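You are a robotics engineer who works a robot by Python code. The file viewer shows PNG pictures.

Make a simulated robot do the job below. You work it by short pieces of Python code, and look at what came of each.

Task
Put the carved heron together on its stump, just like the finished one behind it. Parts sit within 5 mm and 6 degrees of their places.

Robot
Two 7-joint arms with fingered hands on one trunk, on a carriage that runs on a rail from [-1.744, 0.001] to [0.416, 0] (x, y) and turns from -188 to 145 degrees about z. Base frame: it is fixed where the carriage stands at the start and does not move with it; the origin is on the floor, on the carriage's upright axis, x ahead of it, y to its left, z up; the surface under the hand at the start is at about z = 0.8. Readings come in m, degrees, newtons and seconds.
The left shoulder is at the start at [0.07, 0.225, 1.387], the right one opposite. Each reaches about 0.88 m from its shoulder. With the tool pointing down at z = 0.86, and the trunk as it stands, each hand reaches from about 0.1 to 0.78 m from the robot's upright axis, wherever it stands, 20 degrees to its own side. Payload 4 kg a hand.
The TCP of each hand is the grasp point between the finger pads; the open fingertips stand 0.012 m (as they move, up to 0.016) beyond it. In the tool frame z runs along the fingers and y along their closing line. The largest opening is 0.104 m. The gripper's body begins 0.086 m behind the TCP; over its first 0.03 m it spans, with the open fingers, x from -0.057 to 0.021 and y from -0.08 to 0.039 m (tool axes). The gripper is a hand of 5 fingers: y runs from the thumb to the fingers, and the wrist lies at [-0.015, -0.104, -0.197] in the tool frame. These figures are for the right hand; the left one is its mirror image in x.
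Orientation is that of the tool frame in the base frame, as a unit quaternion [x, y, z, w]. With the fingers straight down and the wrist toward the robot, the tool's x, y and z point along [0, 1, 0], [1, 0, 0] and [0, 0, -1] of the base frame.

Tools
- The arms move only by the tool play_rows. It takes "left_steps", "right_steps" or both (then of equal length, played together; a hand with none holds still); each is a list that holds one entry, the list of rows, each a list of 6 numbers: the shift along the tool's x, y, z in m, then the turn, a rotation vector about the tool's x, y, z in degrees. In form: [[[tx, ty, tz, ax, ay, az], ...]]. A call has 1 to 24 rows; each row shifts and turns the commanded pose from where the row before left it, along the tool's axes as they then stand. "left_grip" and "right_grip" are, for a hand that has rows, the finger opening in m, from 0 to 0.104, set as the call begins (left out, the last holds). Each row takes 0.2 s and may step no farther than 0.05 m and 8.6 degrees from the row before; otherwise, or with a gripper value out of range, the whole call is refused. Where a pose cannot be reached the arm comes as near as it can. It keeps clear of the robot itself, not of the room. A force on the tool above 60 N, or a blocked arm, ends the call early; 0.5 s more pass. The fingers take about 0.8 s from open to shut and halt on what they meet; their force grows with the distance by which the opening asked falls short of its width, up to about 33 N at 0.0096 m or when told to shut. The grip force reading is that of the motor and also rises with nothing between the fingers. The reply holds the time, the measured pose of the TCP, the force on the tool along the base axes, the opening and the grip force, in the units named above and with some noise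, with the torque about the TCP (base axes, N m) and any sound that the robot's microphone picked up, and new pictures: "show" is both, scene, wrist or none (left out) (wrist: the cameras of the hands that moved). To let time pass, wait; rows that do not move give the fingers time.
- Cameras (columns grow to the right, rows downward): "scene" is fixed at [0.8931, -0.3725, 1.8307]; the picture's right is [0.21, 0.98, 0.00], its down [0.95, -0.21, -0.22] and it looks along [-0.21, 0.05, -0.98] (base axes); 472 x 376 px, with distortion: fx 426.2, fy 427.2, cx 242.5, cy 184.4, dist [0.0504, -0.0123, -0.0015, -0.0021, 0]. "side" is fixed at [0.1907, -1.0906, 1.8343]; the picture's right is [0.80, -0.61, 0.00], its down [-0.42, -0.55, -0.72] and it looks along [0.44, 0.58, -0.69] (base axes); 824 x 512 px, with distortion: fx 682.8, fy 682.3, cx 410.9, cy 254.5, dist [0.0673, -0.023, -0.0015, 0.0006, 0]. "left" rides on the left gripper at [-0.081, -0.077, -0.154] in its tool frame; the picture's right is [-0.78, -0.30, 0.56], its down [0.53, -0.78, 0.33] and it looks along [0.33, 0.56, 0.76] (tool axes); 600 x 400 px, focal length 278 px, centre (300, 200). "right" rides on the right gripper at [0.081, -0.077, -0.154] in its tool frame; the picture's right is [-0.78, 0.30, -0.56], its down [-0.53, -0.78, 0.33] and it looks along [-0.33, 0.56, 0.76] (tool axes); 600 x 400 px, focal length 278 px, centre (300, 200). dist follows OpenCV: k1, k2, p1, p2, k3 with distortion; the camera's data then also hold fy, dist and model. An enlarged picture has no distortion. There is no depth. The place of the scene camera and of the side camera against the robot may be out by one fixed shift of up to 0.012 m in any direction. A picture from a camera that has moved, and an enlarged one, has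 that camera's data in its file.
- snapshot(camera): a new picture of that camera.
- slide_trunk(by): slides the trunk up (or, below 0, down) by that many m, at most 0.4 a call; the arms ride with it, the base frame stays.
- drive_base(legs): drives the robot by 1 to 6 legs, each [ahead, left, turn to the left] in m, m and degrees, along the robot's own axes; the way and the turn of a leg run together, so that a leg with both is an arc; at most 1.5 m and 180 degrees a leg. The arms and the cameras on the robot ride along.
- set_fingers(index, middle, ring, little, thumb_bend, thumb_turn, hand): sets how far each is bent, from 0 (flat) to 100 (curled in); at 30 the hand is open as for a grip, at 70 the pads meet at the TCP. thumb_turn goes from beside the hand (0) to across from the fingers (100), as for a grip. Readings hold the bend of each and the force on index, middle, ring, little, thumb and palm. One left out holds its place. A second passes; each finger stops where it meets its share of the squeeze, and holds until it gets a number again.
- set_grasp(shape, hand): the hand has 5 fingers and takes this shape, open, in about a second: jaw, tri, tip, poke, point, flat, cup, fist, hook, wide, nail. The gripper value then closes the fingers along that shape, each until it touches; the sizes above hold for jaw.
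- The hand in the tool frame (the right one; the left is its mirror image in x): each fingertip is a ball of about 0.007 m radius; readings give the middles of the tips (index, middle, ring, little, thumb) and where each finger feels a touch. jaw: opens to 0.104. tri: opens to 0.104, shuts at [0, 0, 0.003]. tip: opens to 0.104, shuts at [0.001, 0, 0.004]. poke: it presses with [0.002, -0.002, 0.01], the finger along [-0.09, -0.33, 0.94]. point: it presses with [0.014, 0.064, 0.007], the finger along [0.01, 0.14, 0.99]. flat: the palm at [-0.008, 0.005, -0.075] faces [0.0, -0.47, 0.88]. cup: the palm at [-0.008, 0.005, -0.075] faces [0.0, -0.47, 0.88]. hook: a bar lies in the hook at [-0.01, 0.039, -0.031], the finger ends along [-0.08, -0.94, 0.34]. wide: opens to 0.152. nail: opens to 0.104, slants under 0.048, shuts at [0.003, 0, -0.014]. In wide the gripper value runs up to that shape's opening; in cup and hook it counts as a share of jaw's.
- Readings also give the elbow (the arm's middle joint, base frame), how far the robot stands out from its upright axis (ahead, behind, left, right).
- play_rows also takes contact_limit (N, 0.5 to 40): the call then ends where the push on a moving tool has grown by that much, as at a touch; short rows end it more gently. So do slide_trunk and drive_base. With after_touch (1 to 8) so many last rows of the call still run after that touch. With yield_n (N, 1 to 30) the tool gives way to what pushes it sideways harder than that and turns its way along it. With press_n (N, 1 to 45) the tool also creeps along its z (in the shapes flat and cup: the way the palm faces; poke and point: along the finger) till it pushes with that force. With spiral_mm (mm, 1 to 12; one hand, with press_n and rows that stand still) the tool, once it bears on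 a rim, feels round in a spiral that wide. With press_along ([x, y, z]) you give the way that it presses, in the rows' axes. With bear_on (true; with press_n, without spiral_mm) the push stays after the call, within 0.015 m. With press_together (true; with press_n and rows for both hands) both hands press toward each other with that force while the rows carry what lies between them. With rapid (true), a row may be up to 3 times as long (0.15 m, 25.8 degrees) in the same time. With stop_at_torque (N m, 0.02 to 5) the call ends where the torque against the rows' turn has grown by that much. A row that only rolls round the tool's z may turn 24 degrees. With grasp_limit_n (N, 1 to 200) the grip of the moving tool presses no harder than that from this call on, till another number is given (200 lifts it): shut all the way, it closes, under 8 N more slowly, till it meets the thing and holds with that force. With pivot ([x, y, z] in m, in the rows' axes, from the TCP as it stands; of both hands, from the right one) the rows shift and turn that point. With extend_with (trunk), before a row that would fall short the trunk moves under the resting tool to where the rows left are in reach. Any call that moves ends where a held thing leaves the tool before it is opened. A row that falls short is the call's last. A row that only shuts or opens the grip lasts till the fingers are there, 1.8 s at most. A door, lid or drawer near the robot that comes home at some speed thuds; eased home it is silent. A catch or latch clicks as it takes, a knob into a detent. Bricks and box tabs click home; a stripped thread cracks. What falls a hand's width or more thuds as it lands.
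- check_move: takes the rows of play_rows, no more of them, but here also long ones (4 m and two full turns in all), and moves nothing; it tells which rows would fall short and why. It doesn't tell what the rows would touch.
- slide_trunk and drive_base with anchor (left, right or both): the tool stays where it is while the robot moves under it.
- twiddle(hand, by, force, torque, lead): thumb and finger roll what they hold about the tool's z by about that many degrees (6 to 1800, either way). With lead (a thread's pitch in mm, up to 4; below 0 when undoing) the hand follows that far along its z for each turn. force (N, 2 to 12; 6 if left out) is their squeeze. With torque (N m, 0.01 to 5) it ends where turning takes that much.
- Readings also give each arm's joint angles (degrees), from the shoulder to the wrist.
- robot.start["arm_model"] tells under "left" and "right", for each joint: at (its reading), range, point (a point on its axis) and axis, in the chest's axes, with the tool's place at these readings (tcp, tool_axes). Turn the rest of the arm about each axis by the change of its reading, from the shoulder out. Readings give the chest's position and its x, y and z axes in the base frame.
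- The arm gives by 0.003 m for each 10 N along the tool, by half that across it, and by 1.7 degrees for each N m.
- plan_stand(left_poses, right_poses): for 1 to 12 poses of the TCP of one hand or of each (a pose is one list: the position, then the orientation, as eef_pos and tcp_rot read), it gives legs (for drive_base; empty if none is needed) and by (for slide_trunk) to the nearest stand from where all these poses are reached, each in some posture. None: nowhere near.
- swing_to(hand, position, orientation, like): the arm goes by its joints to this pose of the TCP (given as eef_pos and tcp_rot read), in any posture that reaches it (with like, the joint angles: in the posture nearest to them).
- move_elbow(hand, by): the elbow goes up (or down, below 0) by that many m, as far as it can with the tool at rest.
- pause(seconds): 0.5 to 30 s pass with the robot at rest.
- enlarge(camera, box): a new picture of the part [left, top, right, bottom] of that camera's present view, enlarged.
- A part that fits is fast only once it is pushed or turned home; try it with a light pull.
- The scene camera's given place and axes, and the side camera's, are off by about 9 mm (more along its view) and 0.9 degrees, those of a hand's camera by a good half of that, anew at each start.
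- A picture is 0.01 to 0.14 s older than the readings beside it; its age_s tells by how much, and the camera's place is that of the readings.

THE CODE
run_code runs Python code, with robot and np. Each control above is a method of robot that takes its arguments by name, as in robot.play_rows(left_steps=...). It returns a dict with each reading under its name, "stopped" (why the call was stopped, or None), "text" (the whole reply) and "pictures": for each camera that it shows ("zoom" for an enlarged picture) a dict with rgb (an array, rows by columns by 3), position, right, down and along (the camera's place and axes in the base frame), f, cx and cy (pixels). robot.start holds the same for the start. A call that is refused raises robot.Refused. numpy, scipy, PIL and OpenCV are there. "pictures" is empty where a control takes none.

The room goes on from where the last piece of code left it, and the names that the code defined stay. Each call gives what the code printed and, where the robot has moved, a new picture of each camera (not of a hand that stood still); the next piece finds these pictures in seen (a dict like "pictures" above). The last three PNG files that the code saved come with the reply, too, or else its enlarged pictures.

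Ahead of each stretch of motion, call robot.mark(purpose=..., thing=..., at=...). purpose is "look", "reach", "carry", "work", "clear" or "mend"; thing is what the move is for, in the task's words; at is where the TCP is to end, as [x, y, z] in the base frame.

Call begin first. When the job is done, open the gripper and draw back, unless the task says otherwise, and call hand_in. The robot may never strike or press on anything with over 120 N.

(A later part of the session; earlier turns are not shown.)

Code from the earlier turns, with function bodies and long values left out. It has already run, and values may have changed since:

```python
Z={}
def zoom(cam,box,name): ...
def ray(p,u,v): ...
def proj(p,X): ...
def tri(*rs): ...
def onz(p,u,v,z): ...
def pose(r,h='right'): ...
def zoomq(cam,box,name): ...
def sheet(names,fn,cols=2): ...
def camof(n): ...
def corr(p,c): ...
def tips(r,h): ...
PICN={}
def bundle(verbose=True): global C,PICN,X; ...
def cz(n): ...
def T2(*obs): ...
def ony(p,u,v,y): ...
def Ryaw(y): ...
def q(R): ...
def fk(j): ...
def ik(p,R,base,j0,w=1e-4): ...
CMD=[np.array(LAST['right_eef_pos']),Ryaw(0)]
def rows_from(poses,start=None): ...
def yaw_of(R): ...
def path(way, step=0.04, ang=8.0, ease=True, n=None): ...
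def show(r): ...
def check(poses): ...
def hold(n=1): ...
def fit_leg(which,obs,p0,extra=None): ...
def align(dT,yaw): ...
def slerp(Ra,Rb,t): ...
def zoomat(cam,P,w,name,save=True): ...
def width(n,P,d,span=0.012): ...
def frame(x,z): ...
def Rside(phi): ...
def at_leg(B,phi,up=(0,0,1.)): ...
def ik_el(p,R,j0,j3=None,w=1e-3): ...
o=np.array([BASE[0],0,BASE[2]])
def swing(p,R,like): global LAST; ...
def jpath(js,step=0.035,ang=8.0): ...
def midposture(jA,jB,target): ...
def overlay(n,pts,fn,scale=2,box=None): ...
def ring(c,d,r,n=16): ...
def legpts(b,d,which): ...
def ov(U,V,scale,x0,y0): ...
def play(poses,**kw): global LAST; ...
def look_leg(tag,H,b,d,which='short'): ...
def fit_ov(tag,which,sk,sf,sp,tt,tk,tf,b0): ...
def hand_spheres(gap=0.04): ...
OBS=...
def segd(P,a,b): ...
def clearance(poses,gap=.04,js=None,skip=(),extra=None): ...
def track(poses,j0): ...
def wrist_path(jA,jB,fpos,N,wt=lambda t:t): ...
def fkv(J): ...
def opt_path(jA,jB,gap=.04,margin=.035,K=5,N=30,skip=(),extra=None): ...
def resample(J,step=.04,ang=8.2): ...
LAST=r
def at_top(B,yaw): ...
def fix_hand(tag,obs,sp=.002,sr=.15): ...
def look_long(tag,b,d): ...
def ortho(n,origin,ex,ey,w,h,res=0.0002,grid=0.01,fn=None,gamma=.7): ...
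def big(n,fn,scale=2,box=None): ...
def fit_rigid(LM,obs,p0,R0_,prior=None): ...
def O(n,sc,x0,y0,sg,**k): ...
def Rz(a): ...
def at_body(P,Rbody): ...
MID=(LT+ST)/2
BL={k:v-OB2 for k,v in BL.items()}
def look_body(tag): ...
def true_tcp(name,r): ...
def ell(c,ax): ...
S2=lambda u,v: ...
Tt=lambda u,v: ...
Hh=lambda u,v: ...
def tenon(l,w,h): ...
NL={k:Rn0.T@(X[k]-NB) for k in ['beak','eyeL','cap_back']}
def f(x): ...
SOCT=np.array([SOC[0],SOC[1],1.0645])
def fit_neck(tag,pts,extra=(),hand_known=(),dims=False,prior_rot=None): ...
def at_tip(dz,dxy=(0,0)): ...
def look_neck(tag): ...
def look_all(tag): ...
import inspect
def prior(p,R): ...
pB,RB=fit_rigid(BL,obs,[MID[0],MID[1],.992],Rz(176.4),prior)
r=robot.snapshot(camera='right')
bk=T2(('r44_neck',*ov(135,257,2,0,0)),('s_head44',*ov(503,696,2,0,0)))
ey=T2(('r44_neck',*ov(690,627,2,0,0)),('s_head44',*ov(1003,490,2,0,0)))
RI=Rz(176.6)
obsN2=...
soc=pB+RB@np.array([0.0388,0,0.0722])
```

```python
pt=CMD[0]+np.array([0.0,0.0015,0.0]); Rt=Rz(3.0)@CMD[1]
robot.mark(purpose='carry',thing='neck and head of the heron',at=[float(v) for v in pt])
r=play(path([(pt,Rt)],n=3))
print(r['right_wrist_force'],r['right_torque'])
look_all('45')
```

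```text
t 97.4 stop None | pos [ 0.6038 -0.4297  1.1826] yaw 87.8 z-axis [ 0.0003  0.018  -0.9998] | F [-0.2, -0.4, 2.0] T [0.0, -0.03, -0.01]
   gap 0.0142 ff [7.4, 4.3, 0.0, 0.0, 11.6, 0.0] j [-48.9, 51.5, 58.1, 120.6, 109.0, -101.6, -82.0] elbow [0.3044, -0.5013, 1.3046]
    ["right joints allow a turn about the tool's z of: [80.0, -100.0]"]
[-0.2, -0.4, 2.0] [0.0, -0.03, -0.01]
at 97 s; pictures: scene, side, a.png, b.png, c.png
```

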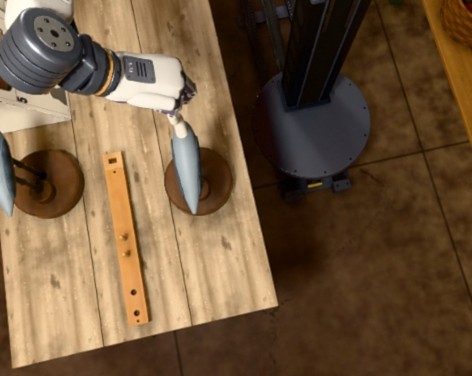

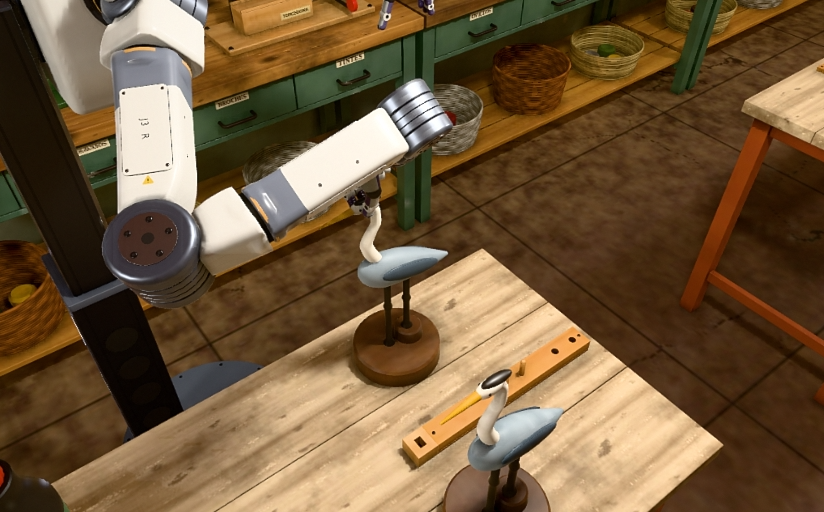

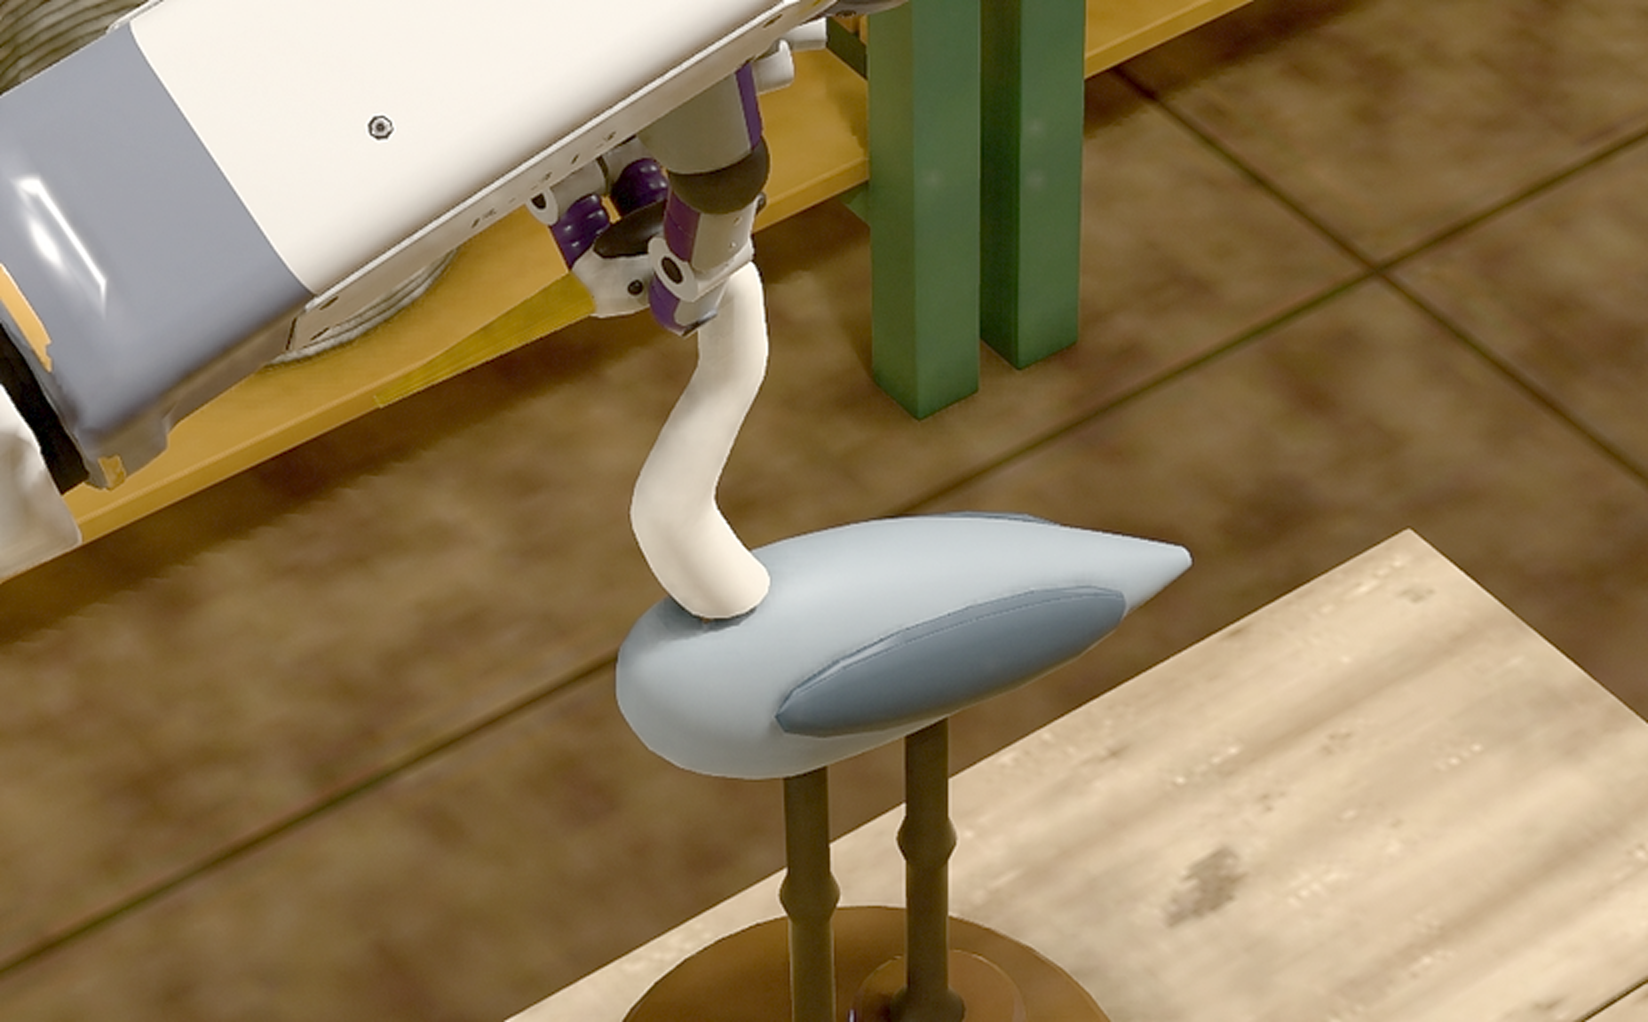

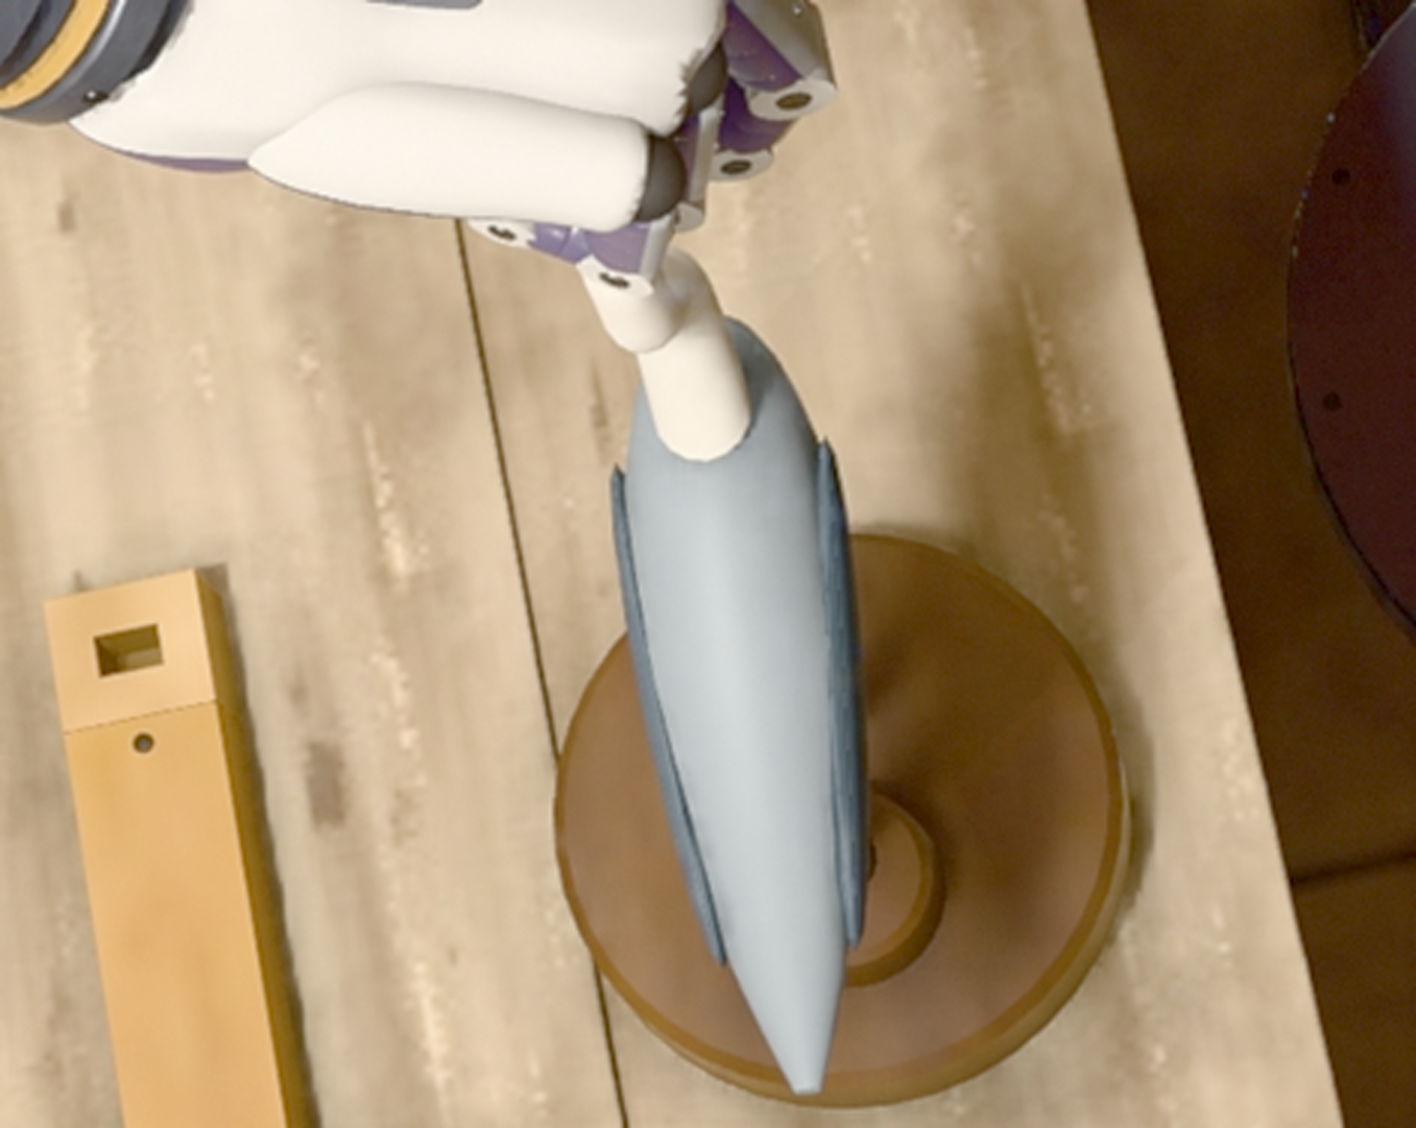

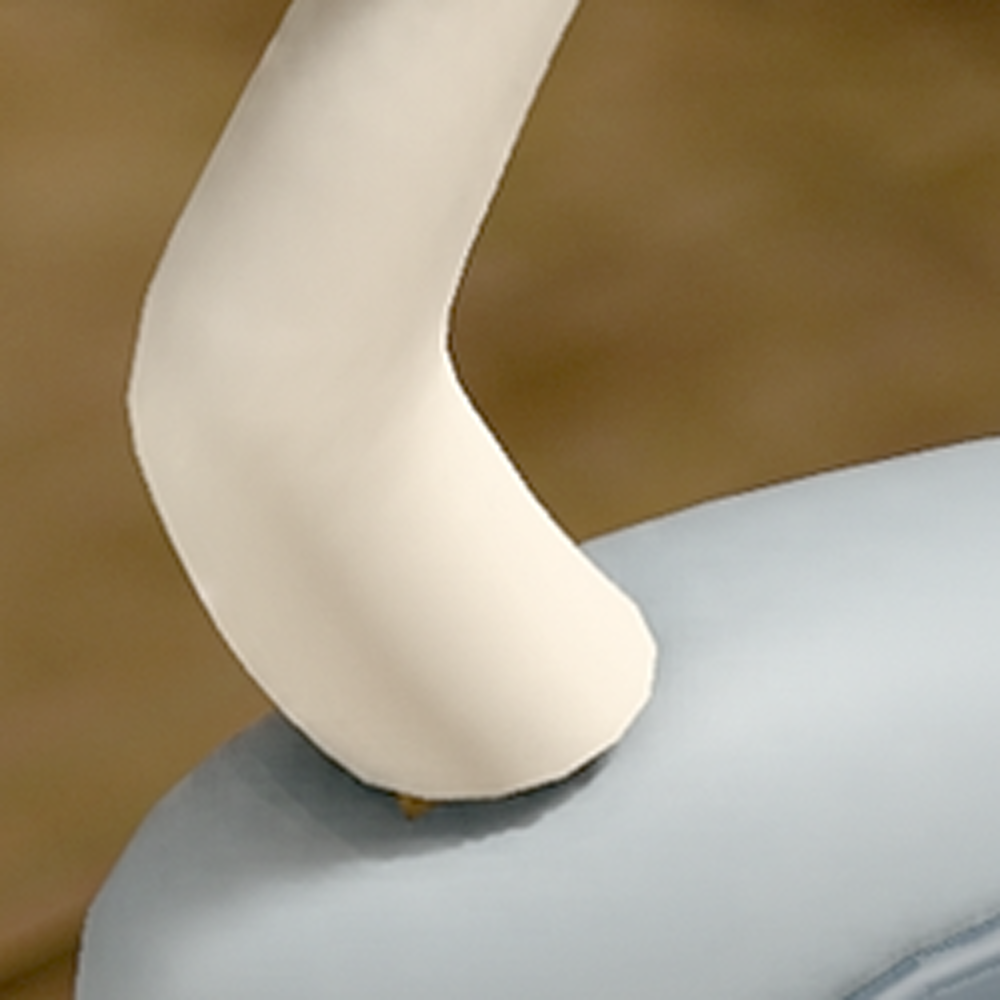

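```python
obs=O('s_fin45',2,0,0,0.0007,tail=(1187,555),wl=(776,718))+O('t_fin45',3,0,0,0.0007,tail=(807,1091),wl=(617,464),wr=(825,438))
pB,RB=fit_rigid(BL,obs,[MID[0],MID[1],.992],Rz(176.4),prior)
print('tail',pB+RB@BL['tail'])
print(OBS)
p0_=CMD[0].copy()
for name,way in {'A':[(p0_+[0,0,.04],CMD[1]),(p0_+[0.0,0.07,.07],Ryaw(70)),(np.array([0.66,-0.22,1.25]),Ryaw(45))],
                 'B':[(p0_+[0,0,.04],CMD[1]),(p0_+[0.02,0.06,.065],Ryaw(75)),(np.array([0.68,-0.27,1.25]),Ryaw(55))],
                 'C':[(p0_+[0,0,.04],CMD[1]),(p0_+[0.0,0.0,.09],CMD[1])]}.items():
    ps=path(way); print(name); check(ps)
```

```text
pos [ 0.6589 -0.4308  0.9923] rot vs nominal (deg, base xyz) [-0.1149 -1.4841 -1.2662] 
 res [-0.8  0.7  0.4 -0.6 -0.3 -0.7 -0.3  0.4  0.1  0.4  0.3  0.4  0.2 -1.3  0.1] 
 sd [0.67   0.8534 1.0013 1.0201 0.7025 0.6064]
tail [ 0.7591 -0.4401  1.004 ]
{'short': ([np.float64(0.6765789850937356), np.float64(-0.4322704351079964), 0.866], [np.float64(0.6765789850937356), np.float64(-0.4322704351079964), 1.01], 0.008), 'model': ([0.53, -0.78, 1.04], [0.68, -0.78, 1.01], 0.03), 'mneck': ([0.547, -0.78, 1.05], [0.555, -0.78, 1.18], 0.016), 'mhead': ([0.468, -0.78, 1.174], [0.565, -0.78, 1.182], 0.012), 'knob': ([np.float64(0.6765789850937356), np.float64(-0.4322704351079964), 0.835], [np.float64(0.6765789850937356), np.float64(-0.4322704351079964), 0.84], 0.03), 'long': ([np.float64(0.638711912408453), np.float64(-0.4302984591923958), 0.842], [np.float64(0.638711912408453), np.float64(-0.4302984591923958), 1.01], 0.008), 'body': (array([ 0.7178, -0.4352,  1.016 ]), array([ 0.618 , -0.4289,  1.036 ]), 0.03), 'tail': (array([ 0.7577, -0.4377,  1.001 ]), array([ 0.7178, -0.4352,  1.012 ]), 0.012)}
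A
8 rows: right hand would fall short: row 5, 6, 7, 8 (row 5: joint 4 at its end (1 is at the shoulder); short by 0.018 m and 3.0 degrees; the last pose is in reach with the trunk moved by -0.2 m; with extend_with the robot looks for a place from which the rows are in reach)
right fingertips at the last pose, as now bent (base frame): [[0.663, -0.204, 1.246], [0.674, -0.217, 1.246], [0.674, -0.24, 1.314], [0.682, -0.249, 1.319], [0.65, -0.229, 1.246]]
B
6 rows: right hand would fall short: row 6 (row 6: joint 4 at its end (1 is at the shoulder); short by 0.031 m and 5.0 degrees; the last pose is in reach with the trunk moved by -0.1 m; with extend_with the robot looks for a place from which the rows are in reach)
right fingertips at the last pose, as now bent (base frame): [[0.681, -0.254, 1.245], [0.694, -0.264, 1.245], [0.698, -0.287, 1.313], [0.707, -0.294, 1.318], [0.672, -0.28, 1.245]]
C
3 rows: every row is in reach
right fingertips at the last pose, as now bent (base frame): [[0.596, -0.416, 1.269], [0.613, -0.418, 1.269], [0.629, -0.436, 1.336], [0.641, -0.437, 1.341], [0.603, -0.444, 1.268]]
at 97 s; pictures: scene, side
```

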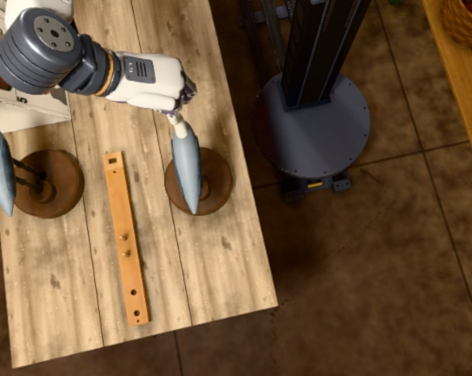

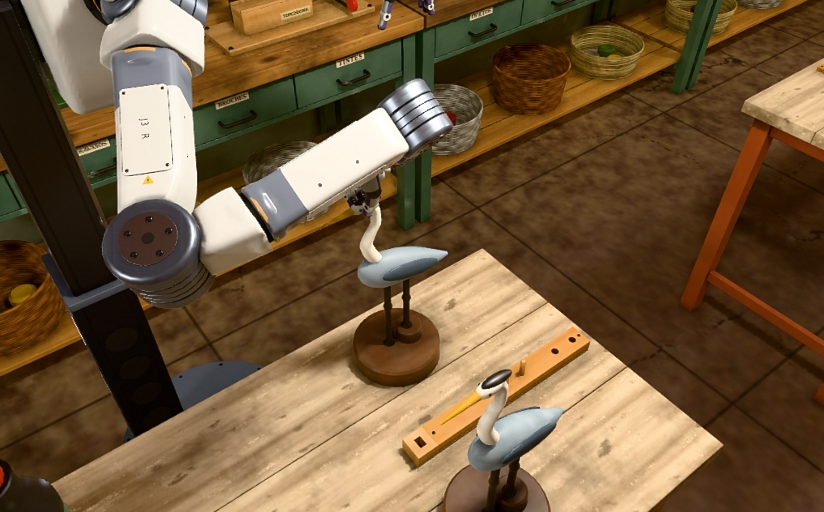

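```python
OBS['neck']=(np.array([.62,-.429,1.06]),np.array([.612,-.429,1.18]),.013)
OBS['head']=(np.array([.634,-.430,1.186]),np.array([.59,-.428,1.183]),.011)
OBS['beak']=(np.array([.59,-.428,1.18]),np.array([.533,-.424,1.169]),.005)
jnow=LAST['right_joint angles']
cands={'D':[(p0_+[0,0,.045],CMD[1]),(p0_+[0.06,0.05,.075],Ryaw(75)),(np.array([0.78,-0.24,1.25]),Ryaw(45))],
       'E':[(p0_+[0,0,.045],CMD[1]),(p0_+[0.06,0.05,.075],Ryaw(72)),(np.array([0.80,-0.22,1.24]),Ryaw(35))],
       'F':[(p0_+[0,0,.045],CMD[1]),(p0_+[0.05,0.055,.07],Ryaw(76)),(np.array([0.75,-0.24,1.24]),Ryaw(50))]}
for name,way in cands.items():
    ps=path(way); print(name); check(ps); js=track(ps,jnow); print(np.round(js[-1]),np.round(np.array(js)[:,5].min()), (fk(js[-1])[2]+o)[[3,5]])
    clearance(ps[1:],gap=.06,js=js[1:])
    print(np.round([p for p,_ in ps],3).tolist())
```

```text
D
9 rows: every row is in reach
right fingertips at the last pose, as now bent (base frame): [[0.783, -0.224, 1.246], [0.795, -0.237, 1.246], [0.795, -0.259, 1.314], [0.802, -0.268, 1.319], [0.77, -0.249, 1.246]]
[-51.  98.  50. 135.  88. -49.   8.] -105.0 [[ 0.5005 -0.56    1.4709]
 [ 0.7168 -0.3245  1.4473]]
{'neck': (0.043, 0, 2), 'head': (0.042, 0, 2), 'beak': (0.053, 0, 2)}
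[[0.603, -0.43, 1.216], [0.608, -0.427, 1.237], [0.637, -0.404, 1.253], [0.669, -0.375, 1.258], [0.695, -0.349, 1.258], [0.72, -0.32, 1.257], [0.743, -0.292, 1.256], [0.763, -0.265, 1.253], [0.78, -0.24, 1.25]]
E
9 rows: every row is in reach
right fingertips at the last pose, as now bent (base frame): [[0.806, -0.205, 1.236], [0.815, -0.219, 1.236], [0.811, -0.241, 1.304], [0.817, -0.252, 1.309], [0.788, -0.227, 1.236]]
[-55. 105.  51. 136.  73. -47.  32.] -105.0 [[ 0.5389 -0.549   1.492 ]
 [ 0.7231 -0.2922  1.4373]]
{'neck': (0.044, 0, 2), 'head': (0.043, 0, 2), 'beak': (0.055, 0, 2)}
[[0.603, -0.43, 1.218], [0.611, -0.425, 1.24], [0.645, -0.397, 1.255], [0.677, -0.367, 1.258], [0.706, -0.338, 1.258], [0.733, -0.307, 1.256], [0.759, -0.276, 1.252], [0.781, -0.247, 1.247], [0.8, -0.22, 1.24]]
F
8 rows: every row is in reach
right fingertips at the last pose, as now bent (base frame): [[0.752, -0.224, 1.236], [0.764, -0.235, 1.236], [0.766, -0.258, 1.304], [0.775, -0.266, 1.309], [0.741, -0.249, 1.236]]
[-50.  92.  48. 139.  89. -51.   1.] -105.0 [[ 0.4761 -0.5641  1.451 ]
 [ 0.6944 -0.3297  1.4373]]
{'neck': (0.043, 0, 2), 'head': (0.041, 0, 2), 'beak': (0.053, 0, 2)}
[[0.603, -0.43, 1.218], [0.61, -0.424, 1.238], [0.64, -0.392, 1.251], [0.667, -0.359, 1.253], [0.691, -0.328, 1.252], [0.713, -0.296, 1.25], [0.733, -0.266, 1.246], [0.75, -0.24, 1.24]]
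at 97 s; pictures: scene, side
```

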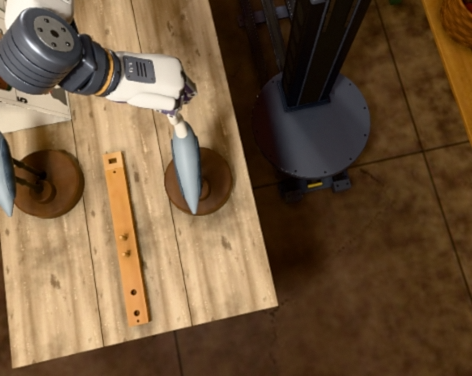

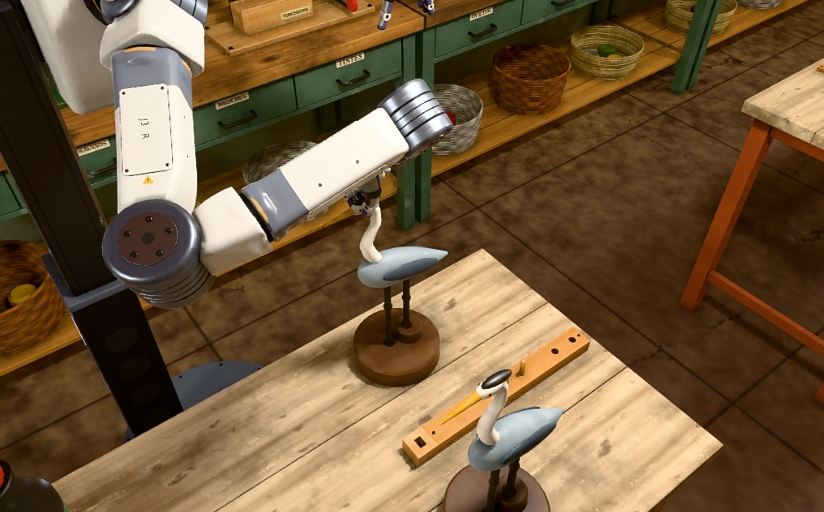

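```python
robot.mark(purpose='clear',thing='neck and head of the heron',at=[0.78,-0.24,1.25])
r=play(hold(1),right_grip=0.06)
look_all('46')
```

```text
t 98.9 stop None | pos [ 0.6035 -0.4305  1.1816] yaw 87.8 z-axis [-0.0017  0.018  -0.9998] | F [-0.3, -0.7, 0.5] T [0.01, 0.02, -0.05]
   gap 0.0589 ff [0.1, 0.0, 0.1, 0.0, 0.1, 0.1] j [-48.9, 51.5, 57.9, 120.6, 108.9, -101.6, -82.2] elbow [0.3044, -0.5013, 1.3046]
    ["right joints allow a turn about the tool's z of: [80.0, -100.0]"]
at 99 s; pictures: scene, right, side, a.png, b.png, c.png
```

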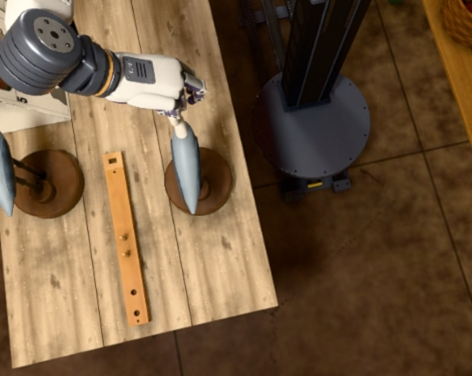

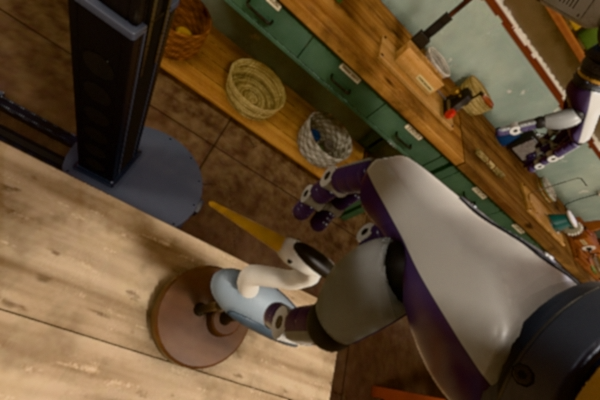

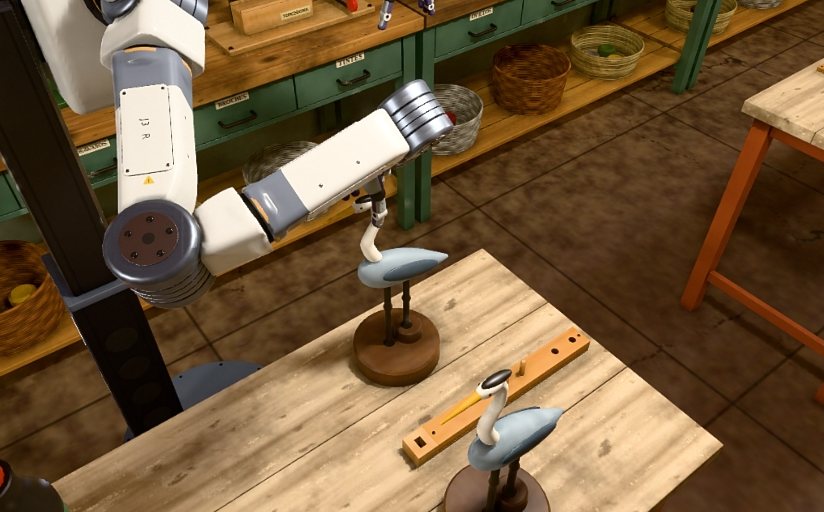

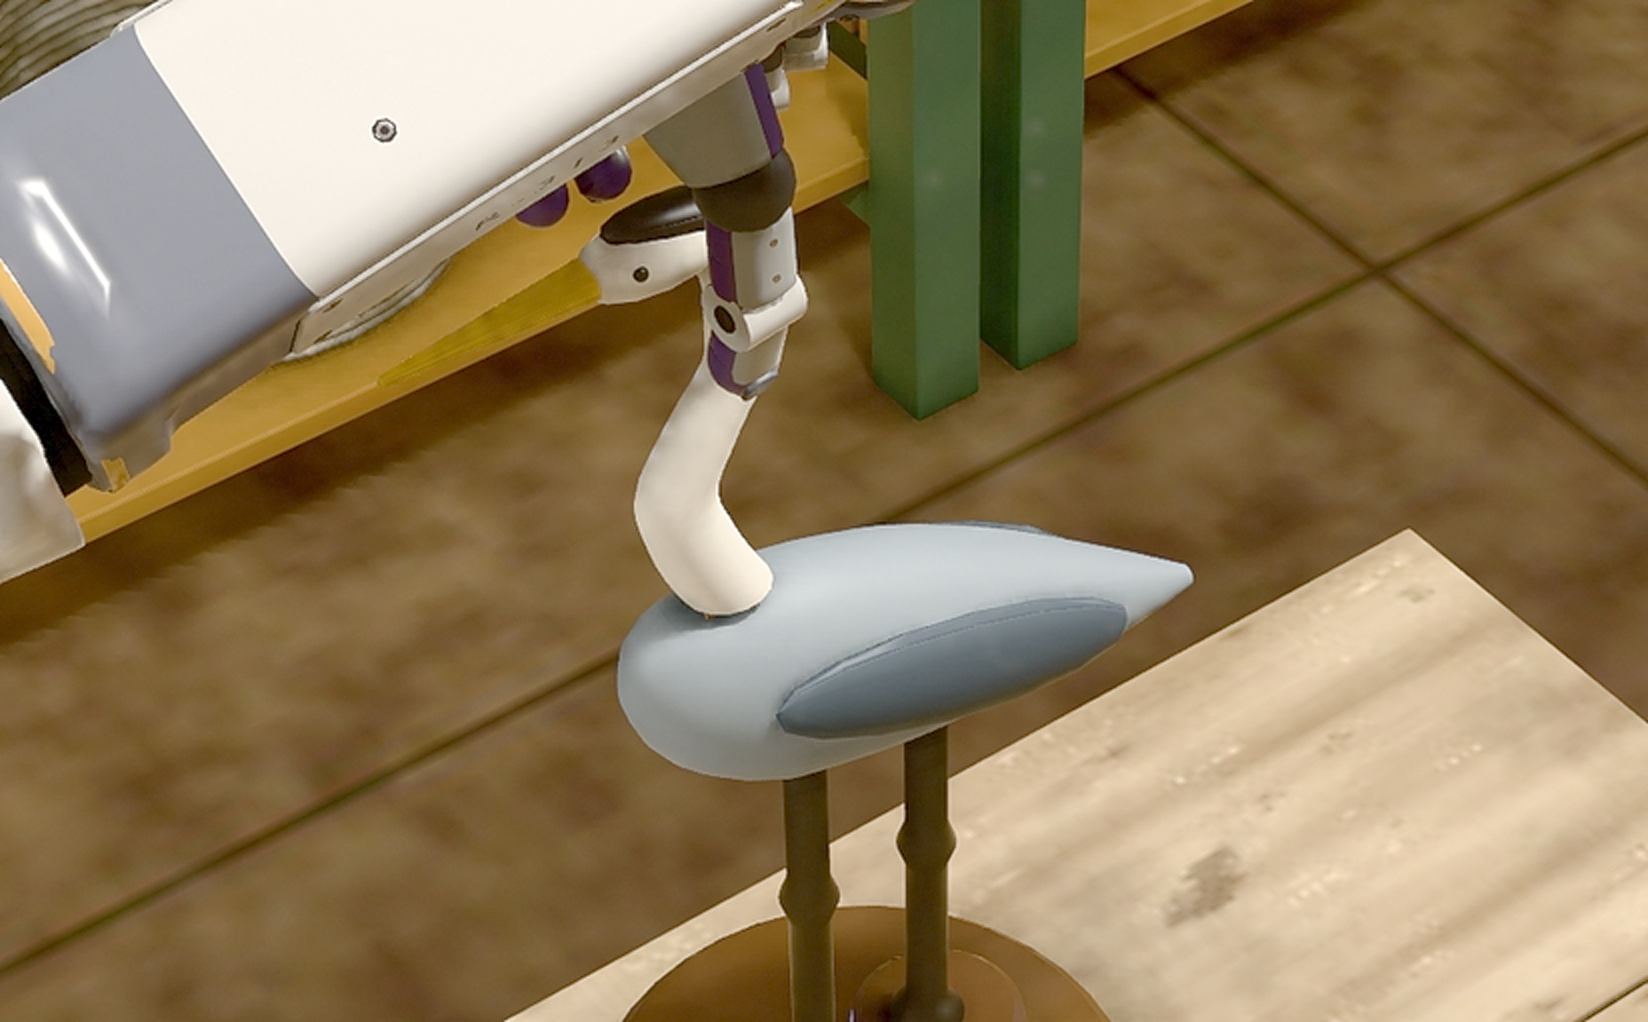

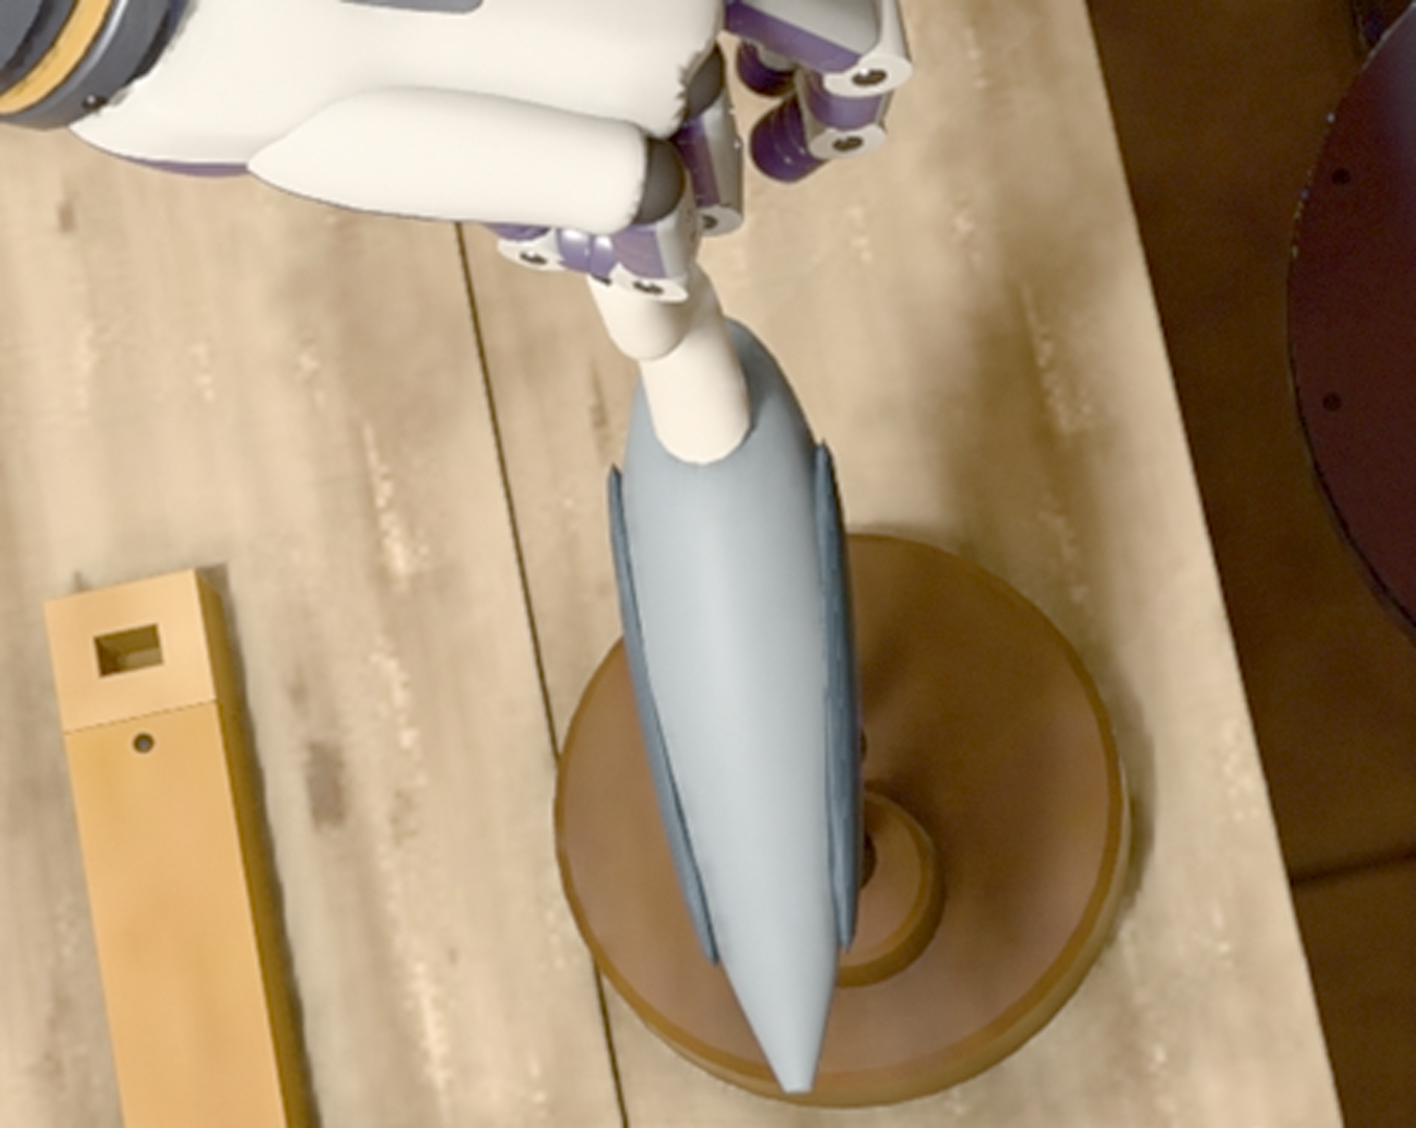

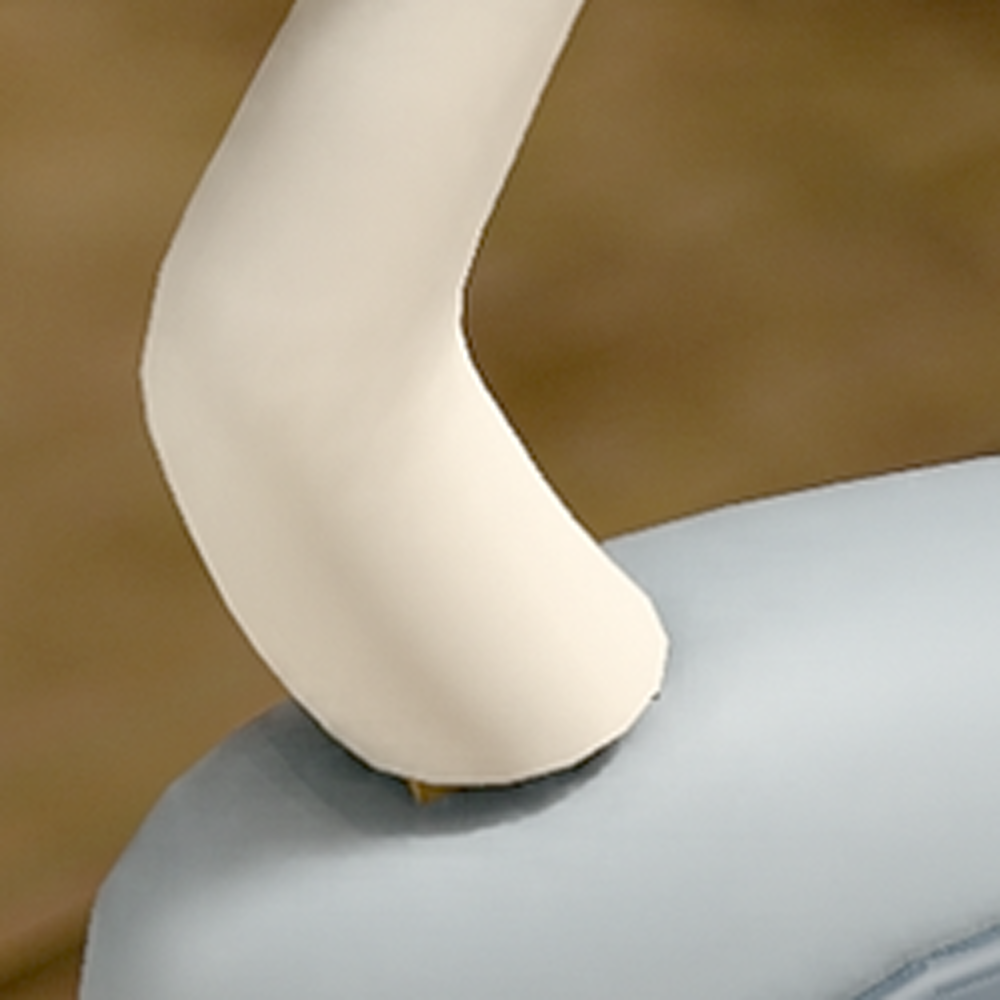

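```python
obs=O('s_fin46',2,0,0,0.0007,tail=(1190,573),wl=(776,716))+O('t_fin46',3,0,0,0.0007,tail=(797,1090),wl=(614,463),wr=(823,441))
pB,RB=fit_rigid(BL,obs,[MID[0],MID[1],.992],Rz(176.4),prior)
print('tail',pB+RB@BL['tail'])
zoomq('right',[180,180,360,300],'r46_neck'); big('r46_neck','a.png',2)
zoomat('side',np.array([0.575,-0.428,1.18]),137,'s_head46',False); big('s_head46','b.png',2)
zoomat('side',np.array([0.55,-0.78,1.09]),200,'s_model46',False); big('s_model46','c.png',2)
```

```text
pos [ 0.6581 -0.4315  0.9918] rot vs nominal (deg, base xyz) [ 0.1573 -0.3048 -2.3918] 
 res [-0.6 -0.2  0.4 -0.2 -0.5 -0.4 -0.   0.3  0.3  0.3 -0.2 -0.1 -0.1 -0.3 -0.1] 
 sd [0.6695 0.8523 1.0035 1.0176 0.6983 0.6111]
tail [ 0.7583 -0.4429  1.0014]
at 99 s; pictures: a.png, b.png, c.png
```

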